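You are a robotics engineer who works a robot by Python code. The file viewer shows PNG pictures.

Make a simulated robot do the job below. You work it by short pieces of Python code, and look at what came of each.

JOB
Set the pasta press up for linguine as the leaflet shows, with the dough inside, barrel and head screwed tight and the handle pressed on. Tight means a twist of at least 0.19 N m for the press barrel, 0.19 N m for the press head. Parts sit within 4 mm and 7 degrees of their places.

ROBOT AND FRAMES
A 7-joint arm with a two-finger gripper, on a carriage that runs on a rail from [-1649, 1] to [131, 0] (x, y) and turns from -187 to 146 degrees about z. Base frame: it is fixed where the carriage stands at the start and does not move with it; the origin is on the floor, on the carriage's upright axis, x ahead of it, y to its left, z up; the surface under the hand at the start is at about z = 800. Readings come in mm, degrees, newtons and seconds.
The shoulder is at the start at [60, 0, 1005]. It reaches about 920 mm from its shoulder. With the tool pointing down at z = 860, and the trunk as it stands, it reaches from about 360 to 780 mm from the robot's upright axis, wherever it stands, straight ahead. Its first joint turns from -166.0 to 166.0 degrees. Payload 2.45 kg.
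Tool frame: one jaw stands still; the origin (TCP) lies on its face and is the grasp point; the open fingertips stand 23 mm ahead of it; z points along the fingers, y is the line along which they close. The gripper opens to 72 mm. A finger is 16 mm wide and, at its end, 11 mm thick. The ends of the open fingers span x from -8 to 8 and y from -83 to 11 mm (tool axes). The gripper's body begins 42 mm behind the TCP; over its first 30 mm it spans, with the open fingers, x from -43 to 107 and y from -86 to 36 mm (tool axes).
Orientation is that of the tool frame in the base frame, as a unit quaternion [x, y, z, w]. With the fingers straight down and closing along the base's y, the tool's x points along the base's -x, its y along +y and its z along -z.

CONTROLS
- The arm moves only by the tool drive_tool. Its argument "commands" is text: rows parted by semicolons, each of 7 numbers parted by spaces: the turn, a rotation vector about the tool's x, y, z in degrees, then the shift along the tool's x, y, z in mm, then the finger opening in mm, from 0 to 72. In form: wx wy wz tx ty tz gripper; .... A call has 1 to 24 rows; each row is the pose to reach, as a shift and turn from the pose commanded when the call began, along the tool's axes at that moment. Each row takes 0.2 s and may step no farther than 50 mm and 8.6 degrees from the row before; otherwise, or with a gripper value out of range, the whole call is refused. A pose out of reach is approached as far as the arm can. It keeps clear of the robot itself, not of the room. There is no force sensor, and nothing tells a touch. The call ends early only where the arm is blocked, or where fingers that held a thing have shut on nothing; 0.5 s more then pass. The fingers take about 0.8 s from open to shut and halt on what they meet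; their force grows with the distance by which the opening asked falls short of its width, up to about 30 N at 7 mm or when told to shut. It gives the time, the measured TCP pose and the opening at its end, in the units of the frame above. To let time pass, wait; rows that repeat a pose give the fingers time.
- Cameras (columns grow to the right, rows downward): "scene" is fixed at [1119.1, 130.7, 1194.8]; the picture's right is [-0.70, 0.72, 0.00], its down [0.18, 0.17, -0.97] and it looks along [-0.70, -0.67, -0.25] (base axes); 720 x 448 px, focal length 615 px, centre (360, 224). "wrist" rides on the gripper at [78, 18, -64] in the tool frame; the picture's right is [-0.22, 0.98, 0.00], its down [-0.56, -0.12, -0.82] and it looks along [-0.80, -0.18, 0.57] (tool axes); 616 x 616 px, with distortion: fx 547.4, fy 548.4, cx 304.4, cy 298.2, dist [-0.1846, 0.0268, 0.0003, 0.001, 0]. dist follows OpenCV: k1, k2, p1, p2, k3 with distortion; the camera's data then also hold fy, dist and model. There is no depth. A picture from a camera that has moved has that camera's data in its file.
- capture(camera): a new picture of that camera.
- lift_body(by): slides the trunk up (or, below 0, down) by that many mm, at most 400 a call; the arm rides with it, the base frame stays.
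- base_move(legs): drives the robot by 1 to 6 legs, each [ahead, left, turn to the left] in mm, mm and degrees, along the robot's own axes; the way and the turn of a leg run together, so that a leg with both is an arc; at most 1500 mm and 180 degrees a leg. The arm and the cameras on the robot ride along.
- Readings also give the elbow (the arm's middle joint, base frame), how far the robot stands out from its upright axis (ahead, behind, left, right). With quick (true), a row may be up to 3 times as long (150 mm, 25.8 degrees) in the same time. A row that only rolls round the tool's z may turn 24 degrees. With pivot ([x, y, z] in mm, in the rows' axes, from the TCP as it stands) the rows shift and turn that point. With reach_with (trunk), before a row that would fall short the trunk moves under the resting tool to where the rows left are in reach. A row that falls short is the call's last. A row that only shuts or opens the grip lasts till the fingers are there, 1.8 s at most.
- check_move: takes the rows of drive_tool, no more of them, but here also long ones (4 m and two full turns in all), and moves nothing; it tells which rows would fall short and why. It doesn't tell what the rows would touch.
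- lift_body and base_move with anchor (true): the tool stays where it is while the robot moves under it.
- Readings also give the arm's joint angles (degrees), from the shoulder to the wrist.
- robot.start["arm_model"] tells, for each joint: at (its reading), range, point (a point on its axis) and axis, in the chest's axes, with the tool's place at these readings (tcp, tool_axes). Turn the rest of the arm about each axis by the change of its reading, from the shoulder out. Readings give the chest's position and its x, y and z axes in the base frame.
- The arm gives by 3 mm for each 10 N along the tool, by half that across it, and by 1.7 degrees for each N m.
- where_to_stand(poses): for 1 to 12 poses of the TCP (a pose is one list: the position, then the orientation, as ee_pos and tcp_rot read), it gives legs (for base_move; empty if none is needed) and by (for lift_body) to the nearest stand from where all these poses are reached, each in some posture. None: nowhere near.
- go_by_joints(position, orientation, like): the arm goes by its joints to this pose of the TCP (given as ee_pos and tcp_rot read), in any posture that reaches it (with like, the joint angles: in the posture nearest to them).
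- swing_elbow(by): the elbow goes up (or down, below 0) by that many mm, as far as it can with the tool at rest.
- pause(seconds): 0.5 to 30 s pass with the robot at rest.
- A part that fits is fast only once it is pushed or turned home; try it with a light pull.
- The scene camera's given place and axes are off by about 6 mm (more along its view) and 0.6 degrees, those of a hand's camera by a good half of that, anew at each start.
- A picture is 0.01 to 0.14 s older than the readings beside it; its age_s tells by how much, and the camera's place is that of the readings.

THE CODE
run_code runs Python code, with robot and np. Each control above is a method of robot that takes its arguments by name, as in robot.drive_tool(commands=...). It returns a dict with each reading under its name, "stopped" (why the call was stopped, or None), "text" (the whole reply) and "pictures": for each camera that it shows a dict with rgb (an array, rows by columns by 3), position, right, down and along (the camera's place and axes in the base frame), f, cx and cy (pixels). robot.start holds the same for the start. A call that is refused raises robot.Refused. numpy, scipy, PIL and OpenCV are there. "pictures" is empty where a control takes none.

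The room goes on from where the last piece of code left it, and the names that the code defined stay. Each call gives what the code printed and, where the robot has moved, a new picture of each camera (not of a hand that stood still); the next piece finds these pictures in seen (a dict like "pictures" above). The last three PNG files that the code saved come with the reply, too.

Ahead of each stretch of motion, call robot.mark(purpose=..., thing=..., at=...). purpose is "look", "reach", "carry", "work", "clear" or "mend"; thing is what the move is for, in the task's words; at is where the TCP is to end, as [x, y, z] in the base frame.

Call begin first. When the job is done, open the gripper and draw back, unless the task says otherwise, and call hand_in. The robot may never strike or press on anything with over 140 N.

Request:
begin()

```text
The code runs in /workdir/runs/start0.
time: 0.0
ee_pos: [67.3, -410.9, 1164.5]
tcp_rot: [0.0, 1.0, 0.0, 0.0]
grip_width: 72.2
joint angles: [119.0, 8.5, 34.4, 99.5, -30.5, 87.3, -109.0]
elbow: [32.2, -89.5, 1402.6]
trunk travel left (down, up): [-488.0, 102.0]
robot x, y, heading: [0.7, 4.6, 0.2]
stands out: [341.0, 1859.0, 221.0, 496.0]
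chest position: [0.4, -0.0, 1005.0]
chest axes: [[1.0, 0.0, 0.0], [0.0, 1.0, 0.0], [0.0, 0.0, 1.0]]
at 0 s; pictures: scene, wrist
```

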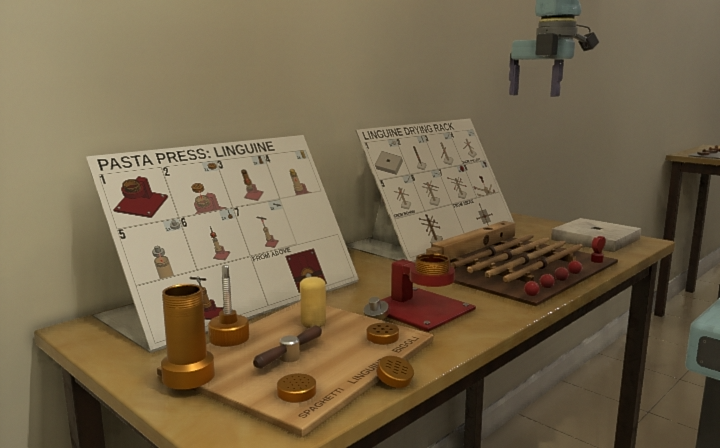

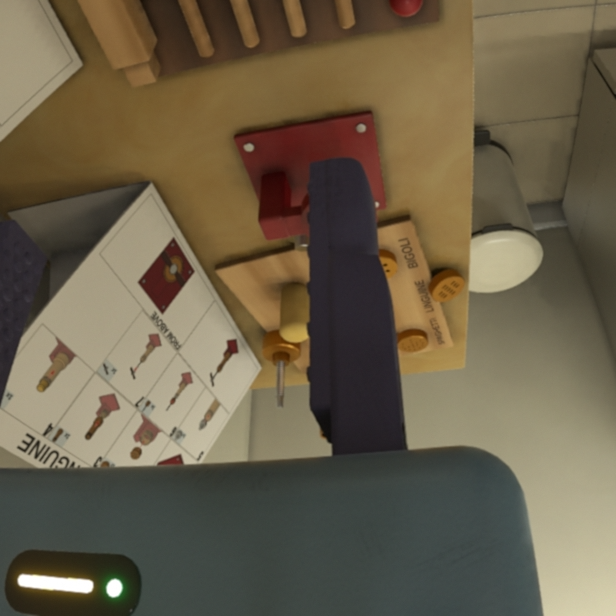

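```python
from PIL import Image
import cv2, os
print(robot.start.keys())
print(robot.start['text'])
print(robot.start['arm_model'])
for k,p in robot.start['pictures'].items():
    print(k,{a:b for a,b in p.items() if a!='rgb'})
def crop(p,box,s,name):
    im=Image.fromarray(p['rgb'] if isinstance(p,dict) else p).crop(box)
    im=im.resize((int(im.width*s),int(im.height*s)),Image.LANCZOS); im.save(name)
S0=robot.start['pictures']['scene'];W0=robot.start['pictures']['wrist']
crop(S0,(80,125,370,355),5,'a.png')
crop(S0,(140,235,490,445),4.5,'b.png')
crop(W0,(0,100,480,480),3,'c.png')
print(os.getcwd(), os.listdir('.'))
```

```text
dict_keys(['stopped', 'text', 'time', 'ee_pos', 'tcp_rot', 'grip_width', 'joint angles', 'elbow', 'trunk travel left (down, up)', 'robot x, y, heading', 'stands out', 'chest position', 'chest axes', 'pictures', 'arm_model'])
time: 0.0
ee_pos: [67.3, -410.9, 1164.5]
tcp_rot: [0.0, 1.0, 0.0, 0.0]
grip_width: 72.2
joint angles: [119.0, 8.5, 34.4, 99.5, -30.5, 87.3, -109.0]
elbow: [32.2, -89.5, 1402.6]
trunk travel left (down, up): [-488.0, 102.0]
robot x, y, heading: [0.7, 4.6, 0.2]
stands out: [341.0, 1859.0, 221.0, 496.0]
chest position: [0.4, -0.0, 1005.0]
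chest axes: [[1.0, 0.0, 0.0], [0.0, 1.0, 0.0], [0.0, 0.0, 1.0]]
{'at': [119.02, 8.53, 34.37, 99.54, -30.52, 87.34, -108.99], 'range': [[-164.0, 164.0], [-84.0, 118.0], [-147.0, 147.0], [2.0, 147.0], [-164.0, 164.0], [-164.0, 164.0], [-172.0, 172.0]], 'point': [[60.0, 0.0, -168.4], [60.0, 0.0, 0.0], [51.2, -15.8, 120.4], [34.5, -90.5, 396.7], [43.7, -200.4, 403.7], [67.5, -410.3, 341.0], [67.6, -410.4, 271.0]], 'axis': [[0.0, 0.0, -1.0], [0.8745, -0.4851, 0.0], [-0.072, -0.1297, 0.9889], [0.9926, 0.0879, 0.0838], [0.1083, -0.9525, -0.2847], [0.8187, -0.2826, -0.4999], [0.0003, -0.0003, -1.0]], 'slides': [False, False, False, False, False, False, False], 'tcp': [67.6, -410.4, 159.4], 'tool_axes': [[-1.0, 0.0008, -0.0003], [0.0008, 1.0, -0.0003], [0.0003, -0.0003, -1.0]]}
scene {'position': array([1119.1,  130.7, 1194.8]), 'right': array([-0.6962,  0.7179,  0.    ]), 'down': array([ 0.1775,  0.1722, -0.9689]), 'along': array([-0.6956, -0.6746, -0.2473]), 'f': 615.4, 'cx': 360.0, 'cy': 224.0, 'age_s': 0.113}
wrist {'position': array([ -10.6, -393.1, 1228.6]), 'right': array([ 0.2179,  0.976 , -0.0021]), 'down': array([ 0.5598, -0.1232,  0.8195]), 'along': array([ 0.7996, -0.1797, -0.5731]), 'f': 547.4, 'cx': 304.4, 'cy': 298.2, 'fy': 548.4, 'dist': array([-0.1846,  0.0268,  0.0003,  0.001 ,  0.    ]), 'model': 'radial', 'age_s': 0.13}
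/workdir/runs/start0 ['now.json', '.link', '.new', 'a.png', '.mark', 'c.png', '.shown', 'printed.txt', 'pics', 'b.png']
at 0 s; pictures: a.png, b.png, c.png
```

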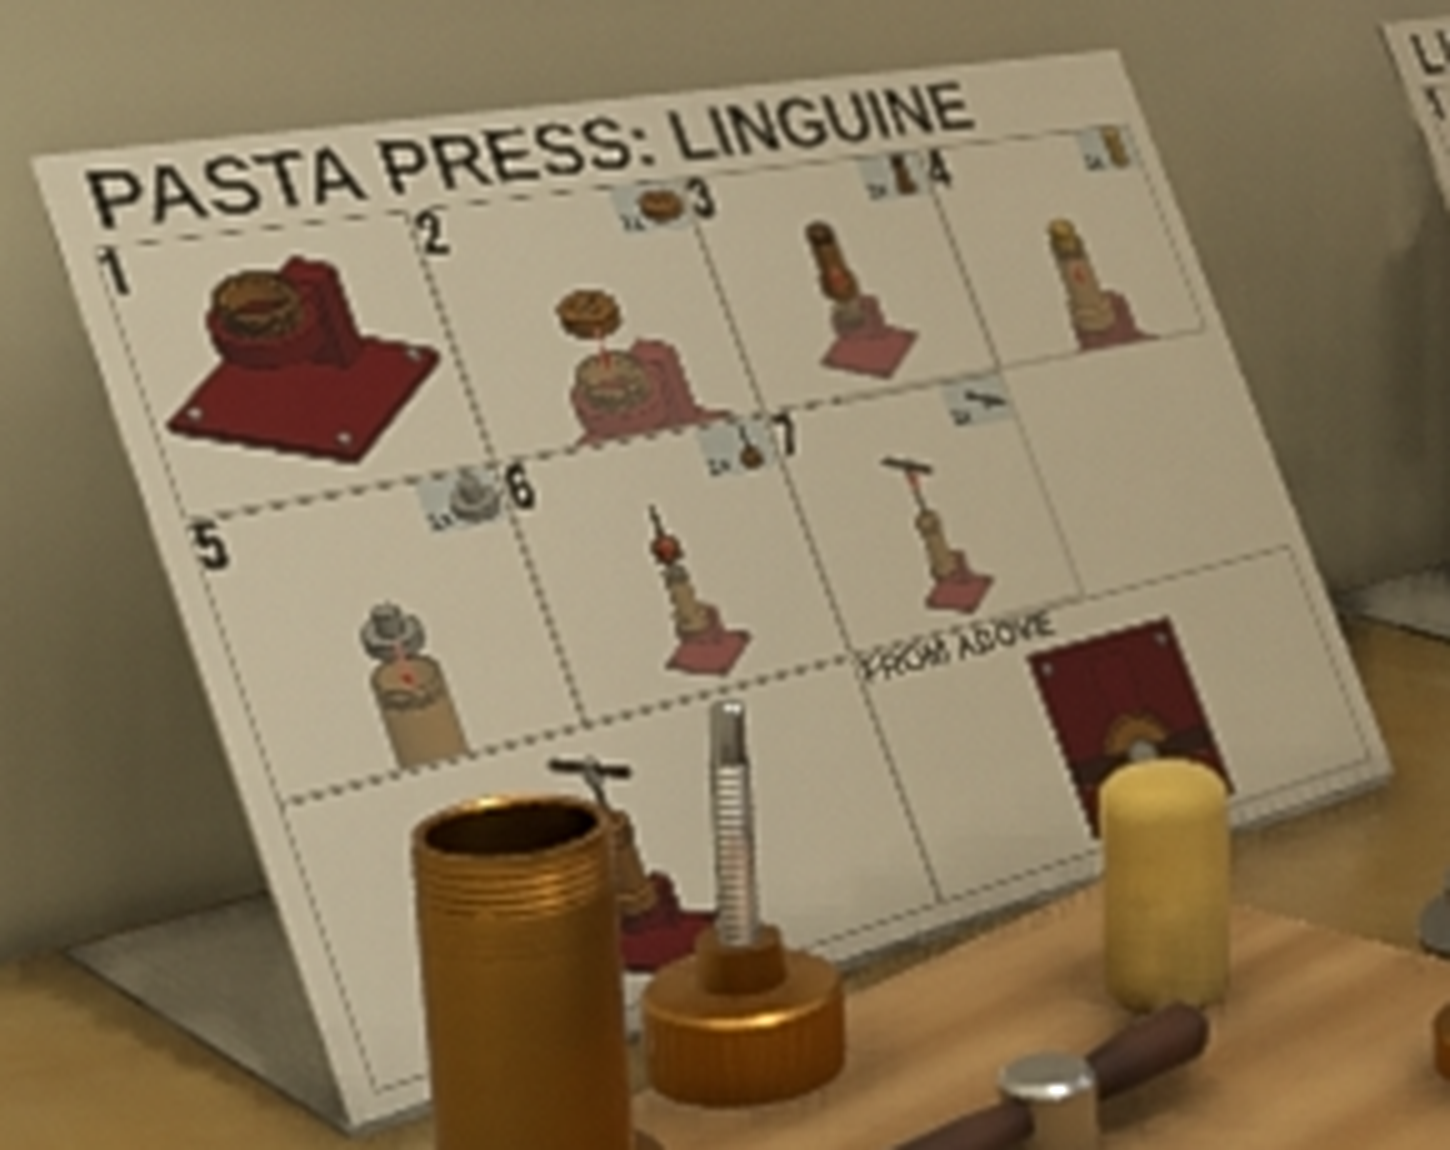

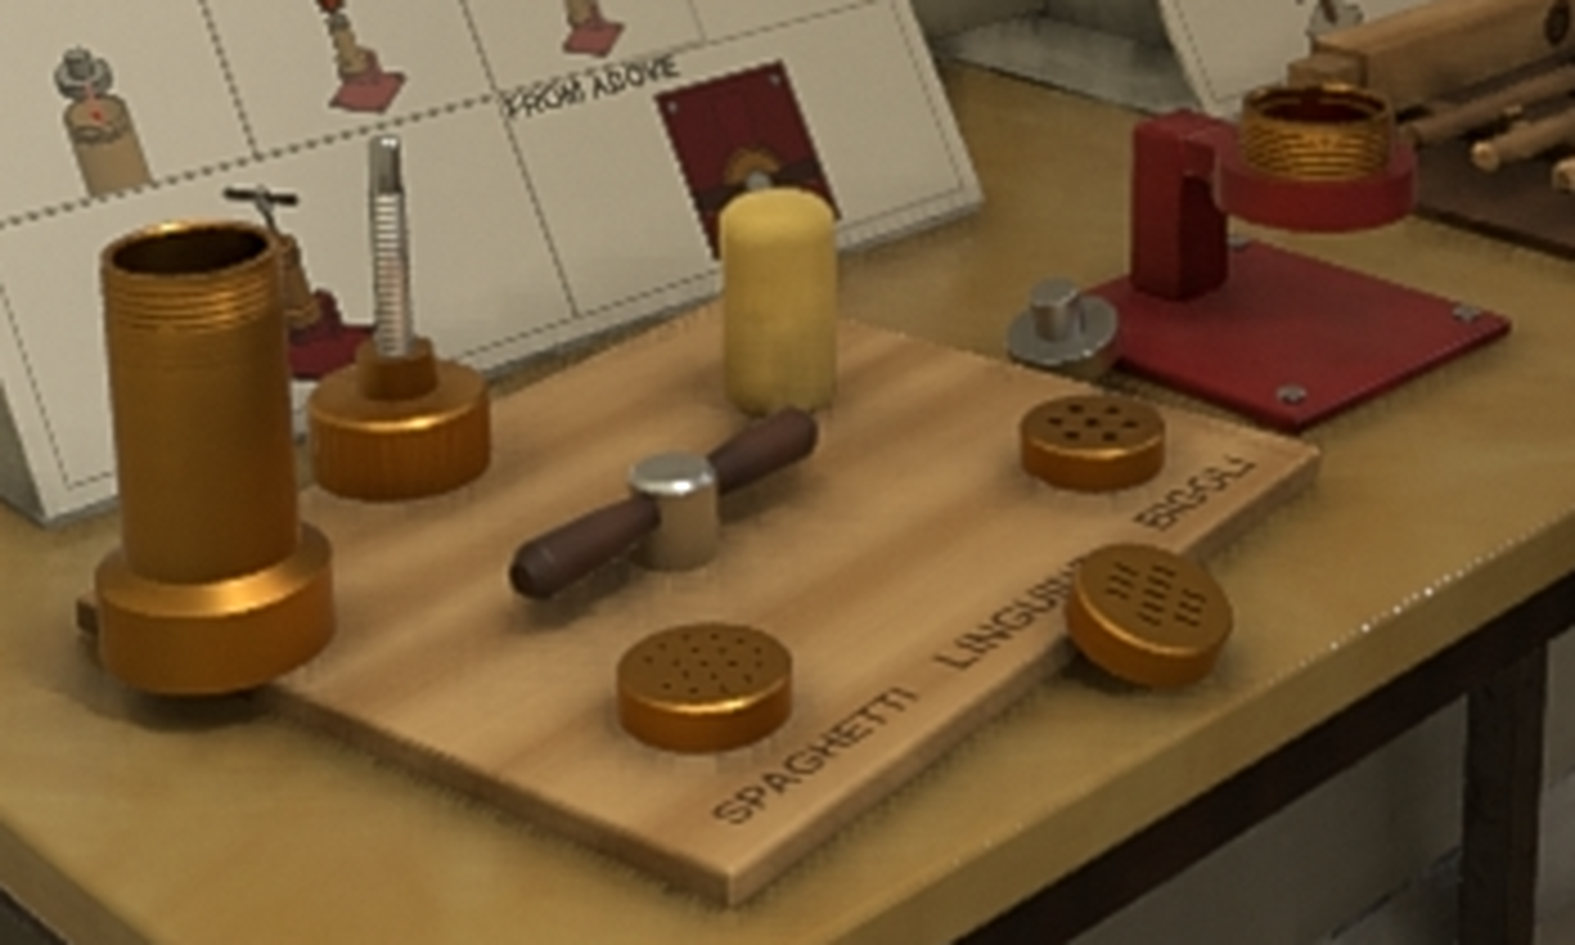

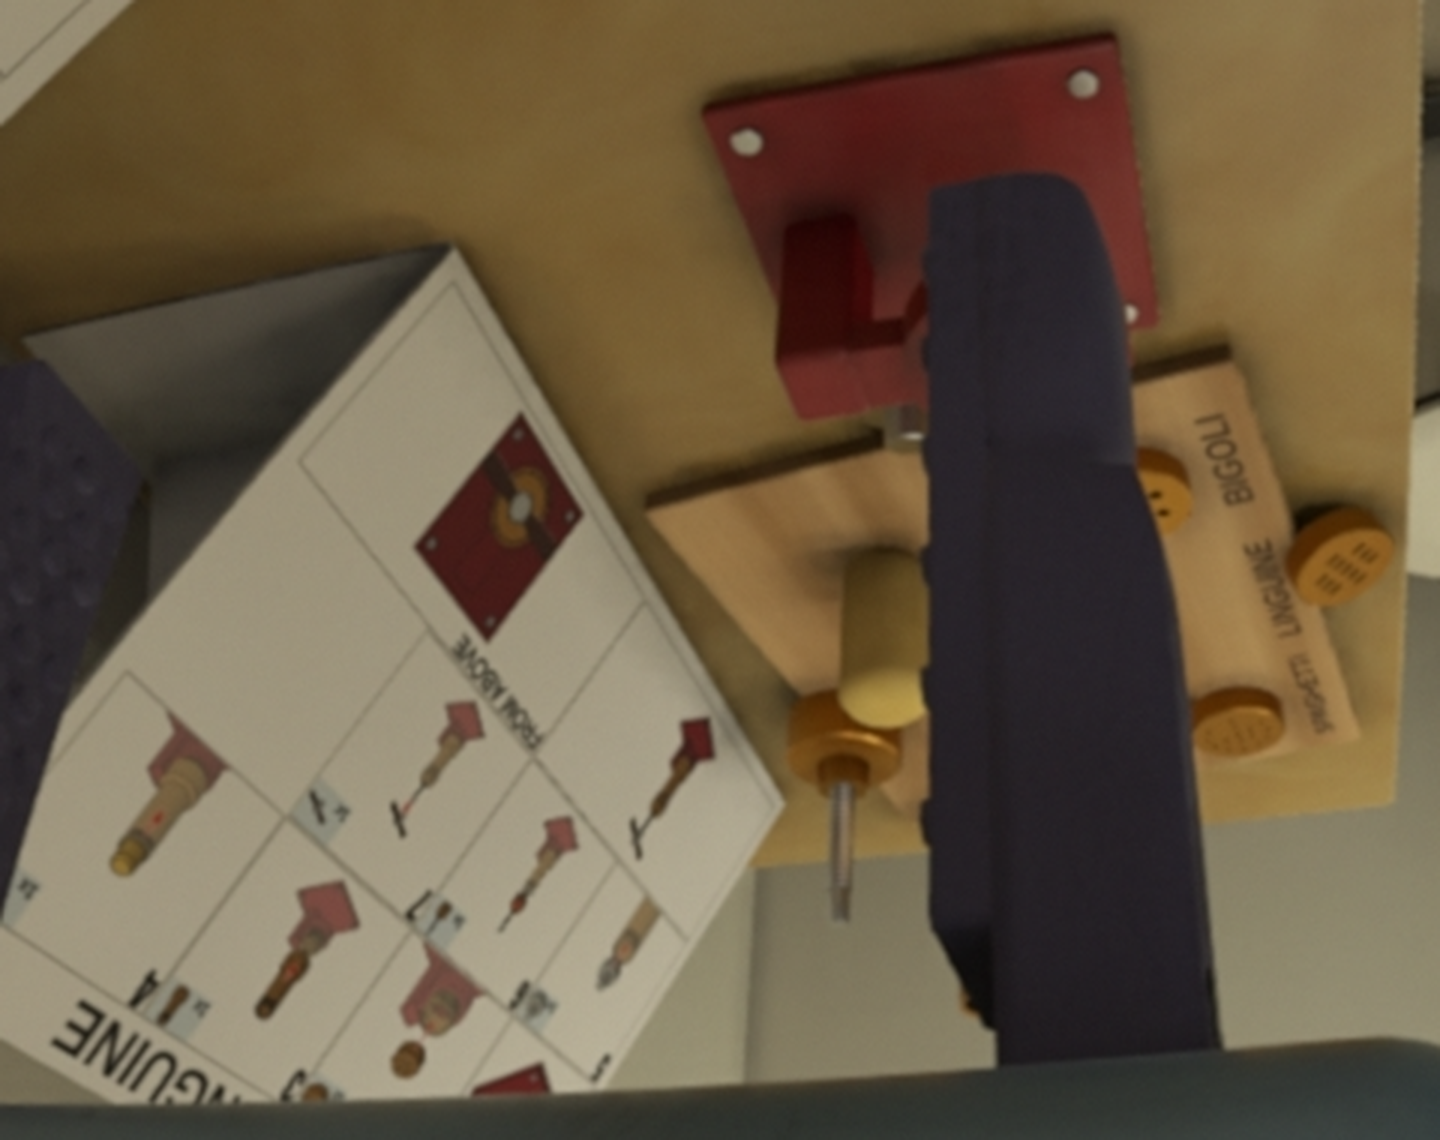

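```python
from scipy.spatial.transform import Rotation as Rot, Slerp
from scipy.optimize import least_squares
np.set_printoptions(precision=2,suppress=True,linewidth=160)
def Kd(p):
    K=np.array([[p['f'],0,p['cx']],[0,p.get('fy',p['f']),p['cy']],[0,0,1.]])
    d=np.array(p.get('dist',np.zeros(5)),float)
    return K,d
def Rc(p):
    R=np.array([p['right'],p['down'],p['along']]).T
    u,_,vt=np.linalg.svd(R); return u@vt
def ray(p,uv):
    K,d=Kd(p)
    n=cv2.undistortPointsIter(np.array([[uv]],float),K,d,None,None,(cv2.TERM_CRITERIA_COUNT|cv2.TERM_CRITERIA_EPS,50,1e-9))[0,0]
    v=Rc(p)@np.array([n[0],n[1],1]); return np.array(p['position'],float),v/np.linalg.norm(v)
def proj(p,X):
    X=np.atleast_2d(np.array(X,float)); K,d=Kd(p)
    Xc=(X-p['position'])@Rc(p)
    x=Xc[:,0]/Xc[:,2];y=Xc[:,1]/Xc[:,2];r2=x*x+y*y
    f=1+d[0]*r2+d[1]*r2*r2+d[4]*r2**3
    xd=x*f+2*d[2]*x*y+d[3]*(r2+2*x*x); yd=y*f+d[2]*(r2+2*y*y)+2*d[3]*x*y
    return np.c_[K[0,0]*xd+K[0,2],K[1,1]*yd+K[1,2]]
def onz(p,uv,z):
    o,v=ray(p,uv); return o+v*(z-o[2])/v[2]
def tri(*obs):
    A=np.zeros((3,3));b=np.zeros(3);rs=[ray(p,uv) for p,uv in obs]
    for o,v in rs:
        M=np.eye(3)-np.outer(v,v);A+=M;b+=M@o
    X=np.linalg.solve(A,b)
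    return X,[round(float(np.linalg.norm(np.cross(X-o,v))),2) for o,v in rs]
from PIL import ImageDraw
def gcrop(p,box,s,name,step=10,curves=(),gamma=1.0):
    a=p['rgb'] if isinstance(p,dict) else p
    if gamma!=1: a=(255*(a/255.)**gamma).astype(np.uint8)
    im=Image.fromarray(a).crop(box)
    im=im.resize((int(im.width*s),int(im.height*s)),Image.BICUBIC); d=ImageDraw.Draw(im)
    f=lambda u,v:((u+0.5-box[0])*s,(v+0.5-box[1])*s)
    if step:
        for u in range((box[0]//step+1)*step,box[2],step):
            d.text((f(u,0)[0]-8,0),str(u),fill=(0,255,255))
            for v in range((box[1]//step+1)*step,box[3],step):
                x,y=f(u,v); d.line([x-2,y,x+2,y],fill=(0,255,255)); d.line([x,y-2,x,y+2],fill=(0,255,255))
        for v in range((box[1]//step+1)*step,box[3],step): d.text((0,f(0,v)[1]-5),str(v),fill=(0,255,255))
    cols=[(0,255,0),(255,0,255),(0,120,255),(255,255,255),(255,0,0)]
    for i,c in enumerate(curves):
        uv=proj(p,c)
        for u,v in uv:
            x,y=f(u,v); d.ellipse([x-1,y-1,x+1,y+1],fill=cols[i%5])
    im.save(name)
gcrop(S0,(355,245,485,345),11,'a.png')
gcrop(S0,(265,315,440,440),8,'b.png')
gcrop(W0,(350,190,490,380),7,'c.png')
```

```text
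at 0 s; pictures: a.png, b.png, c.png
```

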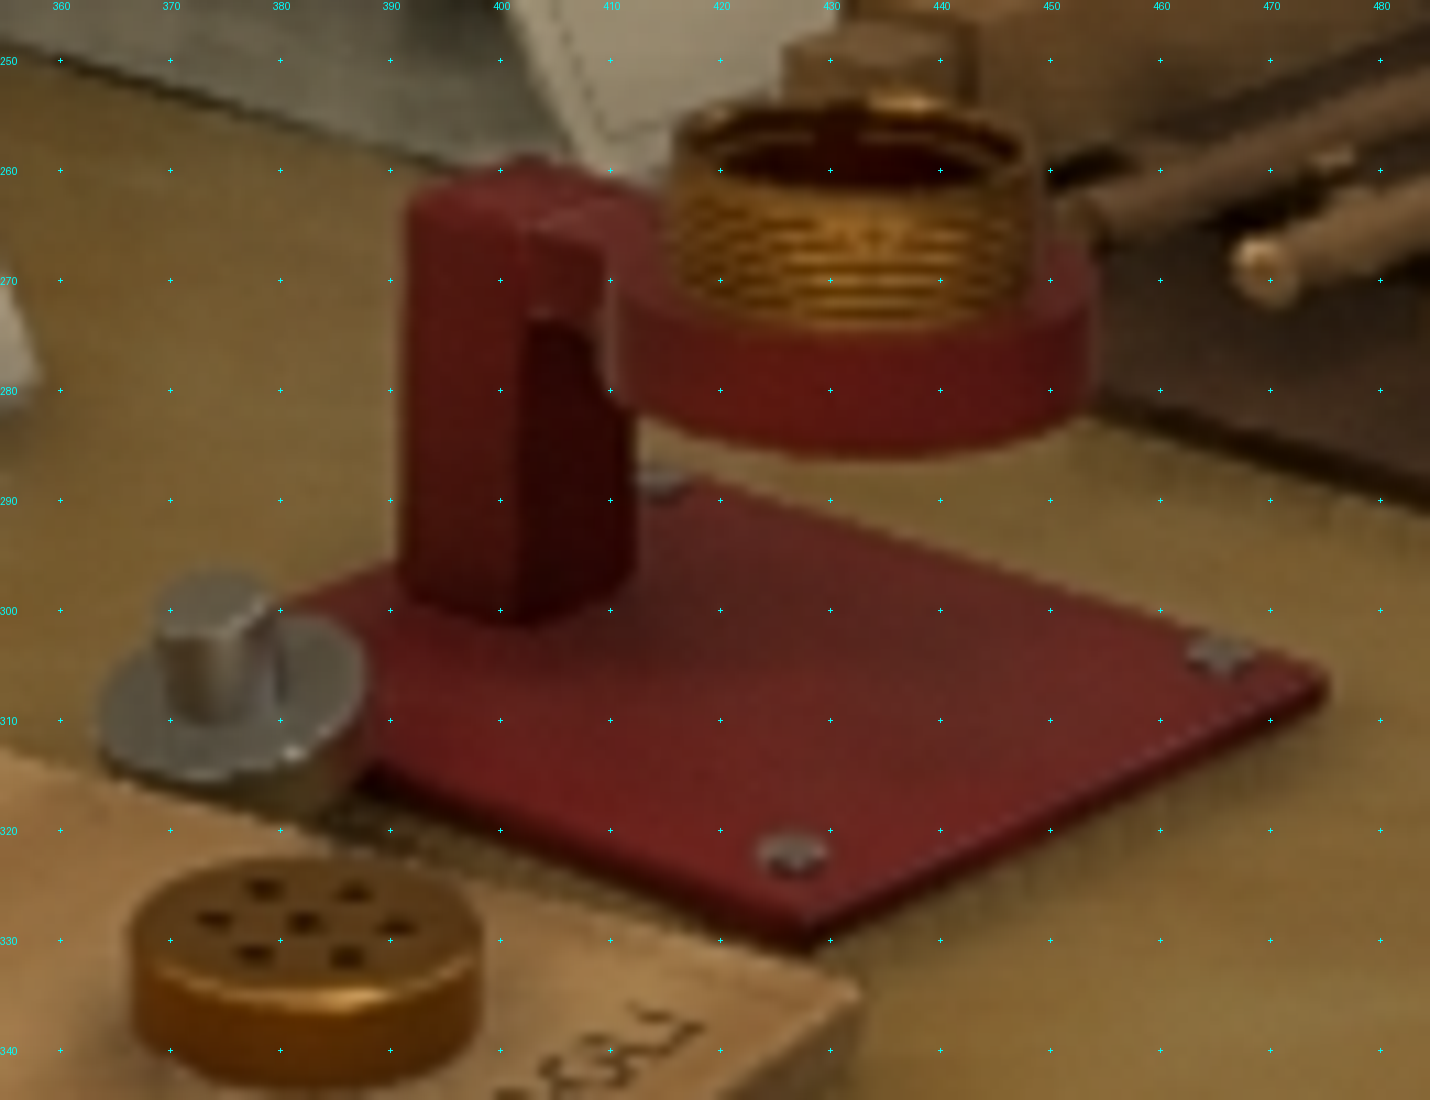

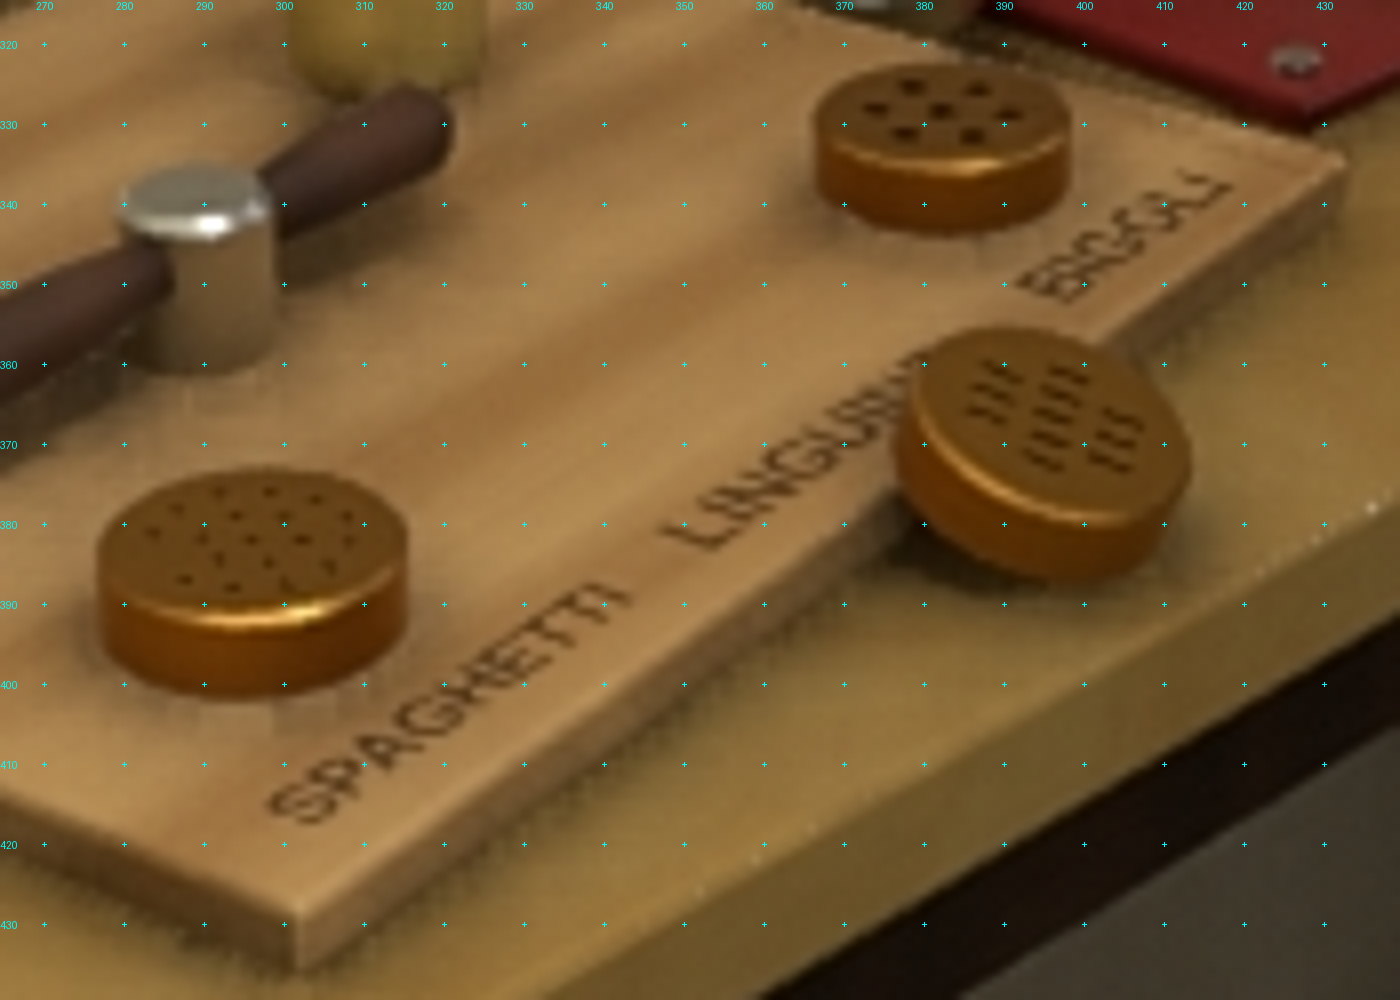

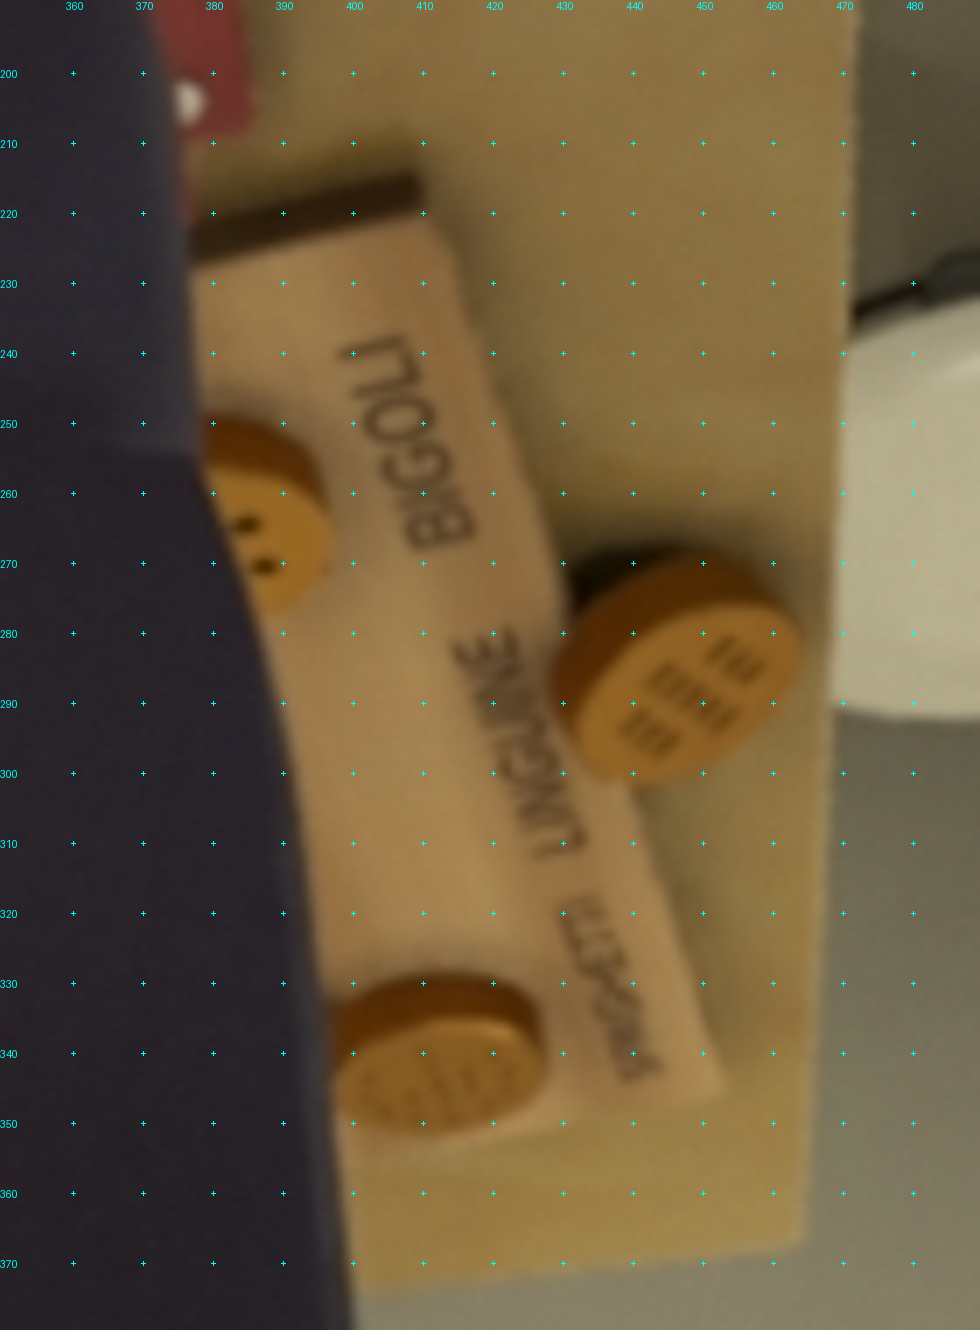

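```python
pts={
'bolt_near':((426.5,321.8),(376,204)),
'bolt_right':((465.3,303.7),(1082/3-.5,100+85/3-.5)),
'bolt_far':((414.5,287.8),(746/3-.5,100+142/3-.5)),
'board_c1':((432.5,334.5),(410,220)),
'board_c2':((302,428.5),(453,346)),
'ling':((396,366.8),(447.5,288.7)),
'spag':((296,382),(412.5,343.3)),
'spindle':((80+729/5-.5,125+706/5-.5),(841/3-.5,100+918/3-.5)),
'dough':((80+1165/5-.5,125+777/5-.5),(883/3-.5,100+700/3-.5)),
}
for k,(a,b) in pts.items(): print(k,*tri((S0,a),(W0,b)))
gcrop(S0,(150,258,260,400),8,'a.png')
gcrop(S0,(240,265,345,380),10,'b.png')
gcrop(W0,(205,225,335,420),6,'c.png')
```

```text
bolt_near [ 413.68 -410.35  813.59] [0.05, 0.05]
bolt_right [ 309.63 -411.76  813.82] [1.04, 1.04]
bolt_far [ 309.07 -520.25  813.74] [0.6, 0.6]
board_c1 [ 445.01 -375.54  814.12] [0.77, 0.77]
board_c2 [ 738.   -327.83  815.02] [1.1, 1.1]
ling [ 572.14 -336.75  823.47] [1.0, 1.0]
spag [ 692.8  -389.66  828.67] [0.02, 0.02]
spindle [ 659.34 -578.23  923.23] [0.98, 0.98]
dough [ 539.67 -530.15  883.91] [0.67, 0.67]
at 0 s; pictures: a.png, b.png, c.png
```

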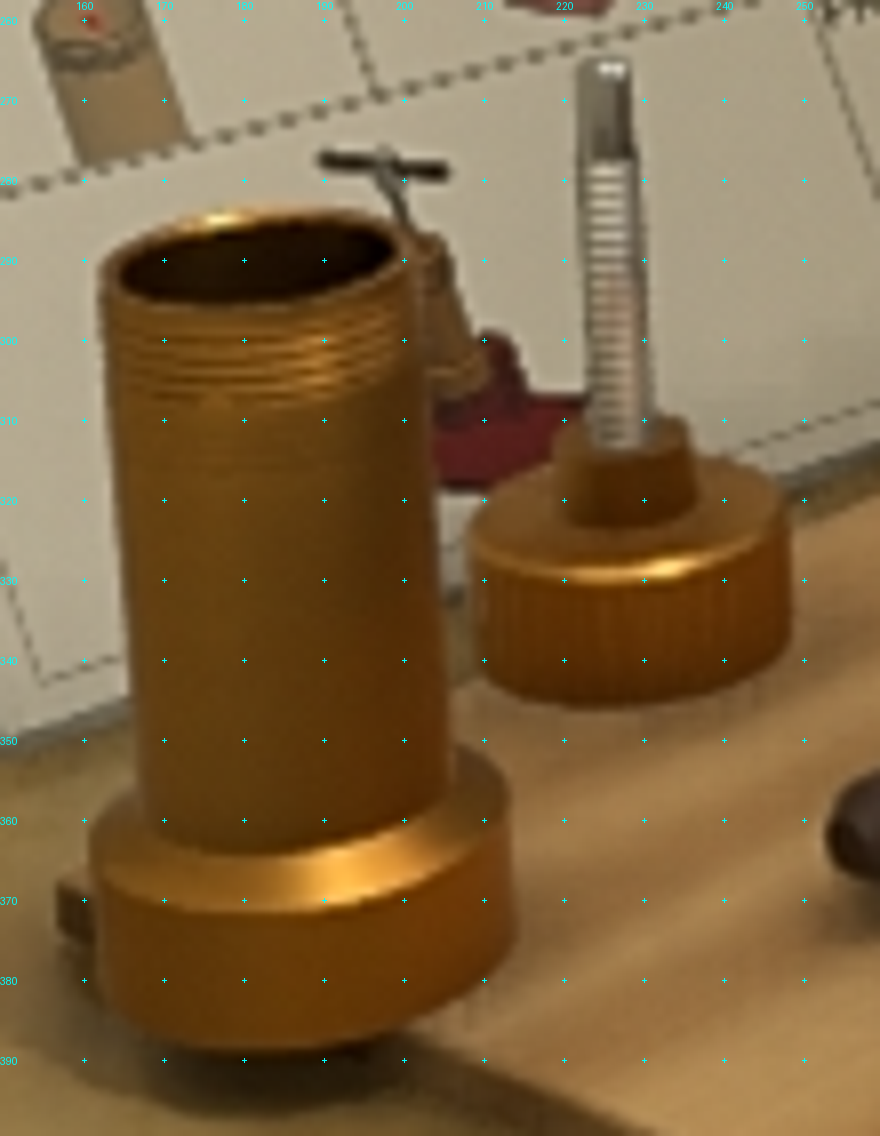

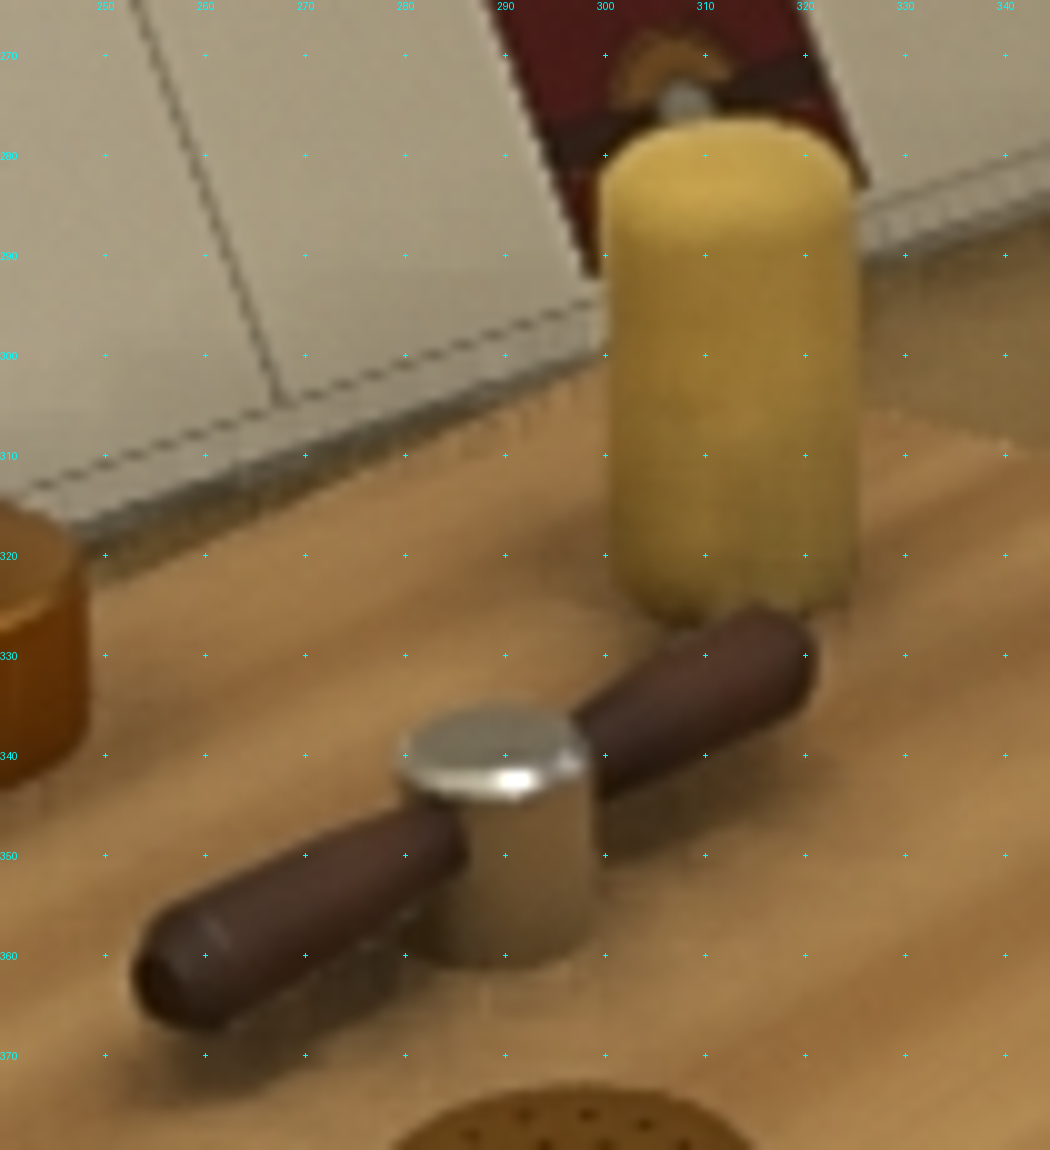

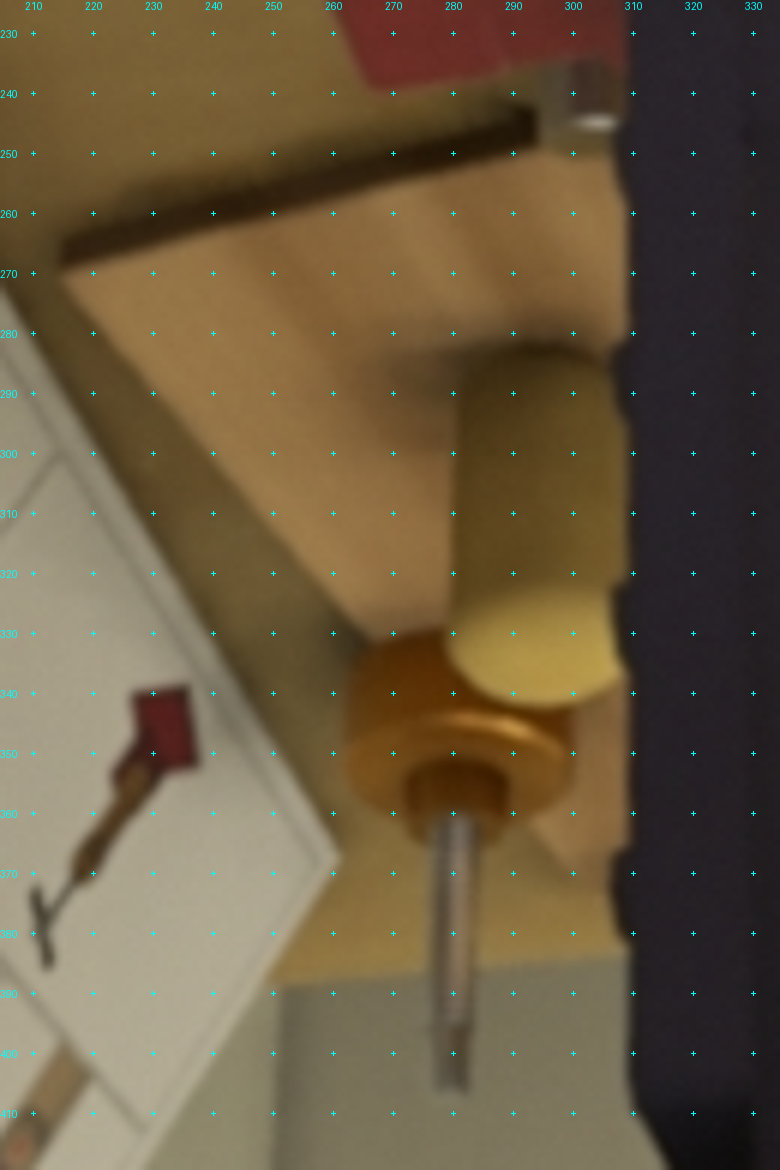

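```python
def circ(c,r,n=(0,0,1),N=90):
    n=np.array(n,float);n/=np.linalg.norm(n)
    a=np.cross([0,1,0],n);a/=np.linalg.norm(a);b=np.cross(n,a)
    t=np.linspace(0,2*np.pi,N,endpoint=False)
    return np.array(c)+r*(np.outer(np.cos(t),a)+np.outer(np.sin(t),b))
def cdist(p,uvs,c,r,n=(0,0,1)):
    q=proj(p,circ(c,r,n,720)); uvs=np.array(uvs,float)
    d=np.linalg.norm(uvs[:,None]-q[None],axis=2); i=d.argmin(1)
    t=q[(i+1)%720]-q[i-1]; t/=np.linalg.norm(t,axis=1)[:,None]
    e=uvs-q[i]; return e[:,0]*t[:,1]-e[:,1]*t[:,0]
def fitz(p,uvs,z,r0=20):
    c=np.mean([onz(p,u,z) for u in uvs],0)
    s=least_squares(lambda x:cdist(p,uvs,[x[0],x[1],z],x[2]),[c[0]-5,c[1]-5,r0]); return s.x,np.abs(s.fun).max()
zb=814.5
def cyl_from(p,left,right,bottom,z):
    # left/right silhouette points (base ellipse), nearest base point
    def f(x):
        q=proj(p,circ([x[0],x[1],z],x[2],N=720))
        return [q[:,0].min()-left,q[:,0].max()-right,q[:,1].max()-bottom]
    c=onz(p,((left+right)/2,bottom),z)
    return least_squares(f,[c[0],c[1],20]).x
def z_at(p,uv,xy):
    o,v=ray(p,uv); t=np.dot(np.array(xy)-o[:2],v[:2])/np.dot(v[:2],v[:2]); return o+v*t
bar=cyl_from(S0,162,214,388.8,zb);print('barrel',bar, z_at(S0,(181.5,289.3),bar[:2]))
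hd=cyl_from(S0,209,248.7,346,zb);print('head',hd, z_at(S0,(225,265.5),hd[:2]),z_at(S0,(225,276.5),hd[:2]),z_at(S0,(227,311),hd[:2]),z_at(S0,(228,321.5),hd[:2]))
sp=cyl_from(S0,276.8,315.8,402,zb);print('spag',sp,z_at(S0,(296,382.2),sp[:2]))
bg=cyl_from(S0,366.2,398.3,343.8,zb);print('big',bg,z_at(S0,(382,328.3),bg[:2]))
hb=cyl_from(S0,280,299.3,361.3,zb);print('hub',hb,z_at(S0,(289,339),hb[:2]))
dg=cyl_from(S0,300.5,325.5,328.5,zb);print('dough',dg,z_at(S0,(312,280.5),dg[:2]))
print('handle ends',onz(S0,(255.5,362),833),onz(S0,(317,329),833))
print('board corners',onz(S0,(156.5,368),zb),onz(W0,(214.5,270),zb))
print('leaflet',tri((S0,(80+1392/5,125+775/5)),(W0,(455/3,100+246/3))),tri((S0,(80+352/5,125+1128/5)),(W0,(783/3,100+803/3))))
print('table corner',onz(W0,(464,367),803),onz(W0,(472,100),803))
for t in (1030,1050,1070,1090):
    o,v=ray(S0,(432.3,257.5));print(o+v*t*0.95, 33.5/615*t*.95)
print('piston',tri((S0,(374,299.5)),(W0,(304,246))))
```

```text
barrel [ 761.73 -519.57   31.84] [ 761.91 -519.67  931.4 ]
head [ 659.64 -579.68   28.19] [ 659.49 -579.59  924.12] [ 660.21 -580.06  907.87] [ 660.18 -580.04  855.67] [ 659.71 -579.73  839.42]
spag [ 691.41 -391.18   23.43] [ 691.49 -391.24  827.28]
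big [ 503.18 -421.56   23.32] [ 503.49 -421.91  827.84]
hub [ 637.83 -468.67   12.98] [ 637.95 -468.76  840.7 ]
dough [ 541.   -530.11   19.08] [ 541.16 -530.25  883.85]
handle ends [ 700.48 -459.48  833.  ] [ 578.41 -478.99  833.  ]
board corners [ 779.09 -568.59  814.5 ] [ 483.88 -618.34  814.5 ]
leaflet (array([ 334.66, -635.06,  806.85]), [0.83, 0.83]) (array([ 753.14, -637.  ,  808.02]), [1.17, 1.17])
table corner [ 838.47 -307.52  803.  ] [ 306.28 -306.91  803.  ]
[ 374.13 -432.95  903.64] 53.300406504065045
[ 359.66 -443.9   897.98] 54.33536585365854
[ 345.2  -454.84  892.33] 55.37032520325204
[ 330.73 -465.79  886.68] 56.40528455284553
piston (array([ 441.01, -495.42,  834.63]), [0.31, 0.31])
at 0 s; pictures: none, as the robot has not moved
```

```python
AM=robot.start['arm_model']
q0=np.array(AM['at']);PT=np.array(AM['point']);AX=np.array(AM['axis']);AX/=np.linalg.norm(AX,axis=1)[:,None]
def fk(q,allp=False):
    R=np.eye(3);t=np.zeros(3);P=[]
    for i in range(7):
        P.append(R@PT[i]+t)
        Ri=Rot.from_rotvec(AX[i]*np.radians(q[i]-q0[i])).as_matrix()
        t=t+R@(PT[i]-Ri@PT[i]);R=R@Ri
    out=(R@np.array(AM['tcp'])+t,R@np.array(AM['tool_axes']).T)
    return out+(np.array(P),) if allp else out
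for q4 in (2,5,10,15,20,25,30,40):
    q=q0.copy();q[3]=q4;print(q4,np.linalg.norm(fk(q,True)[2][5]-PT[1]))
def Rtool(psi,lean=0):
    # psi: heading of tool x; lean>0: fingers point away from the camera side
    x=np.array([np.cos(np.radians(psi)),np.sin(np.radians(psi)),0]);z=np.array([0,0,-1.]);y=np.cross(z,x)
    return np.c_[x,y,z]@Rot.from_euler('y',-lean,degrees=True).as_matrix()
def pose(p,R): return [float(v) for v in p]+[float(v) for v in Rot.from_matrix(R).as_quat()]
for psi,lean in ((230,0),(140,0),(140,10),(140,15),(140,20)):
    R=Rtool(psi,lean);p=np.array([761.8,-519.6,915])+R[:,1]*25
    r=robot.where_to_stand(poses=[pose(p,R)]);print(psi,lean,p,R[:,2],r['text'])
print([onz(S0,u,835) for u in ((689,325),(719,302),(695,345),(719,350))])
gcrop(S0,(495,0,615,105),9,'a.png',gamma=.7)
# rectified leaflet
src=np.float32([[80+32/5,125+158/5],[80+1117/5,125+50/5],[80+1392/5,125+772/5],[80+352/5,125+1125/5]])-.5
H=cv2.getPerspectiveTransform(src,np.float32([[0,0],[1600,0],[1600,1130],[0,1130]]))
ims=[robot.capture(camera='scene')['pictures']['scene']['rgb'].astype(float) for i in range(6)]
S0a=dict(S0);S0a['rgb']=np.mean(ims,0).round().astype(np.uint8)
Image.fromarray(cv2.warpPerspective(S0a['rgb'],H,(1600,1130),flags=cv2.INTER_LANCZOS4)).save('b.png')
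gcrop(S0a,(400,240,465,295),18,'c.png',gamma=.6)
```

```text
2 731.1487581336535
5 732.5761556311501
10 733.8529276327541
15 733.7499712419402
20 732.2674896933742
25 729.4084098410974
30 725.1783787678231
40 712.6416108813215
230 0 [ 742.65 -503.53  915.  ] [ 0.  0. -1.] legs: None
by: None
140 0 [ 777.87 -500.45  915.  ] [ 0.  0. -1.] legs: None
by: None
140 10 [ 777.87 -500.45  915.  ] [ 0.13 -0.11 -0.98] legs: None
by: None
140 15 [ 777.87 -500.45  915.  ] [ 0.2  -0.17 -0.97] legs: None
by: None
140 20 [ 777.87 -500.45  915.  ] [ 0.26 -0.22 -0.94] legs: None
by: None
[array([ 199.37, -101.77,  835.  ]), array([ 69.93, -96.75, 835.  ]), array([264.69, -74.7 , 835.  ]), array([259.02, -47.34, 835.  ])]
at 0 s; pictures: scene, wrist, a.png, b.png, c.png
```

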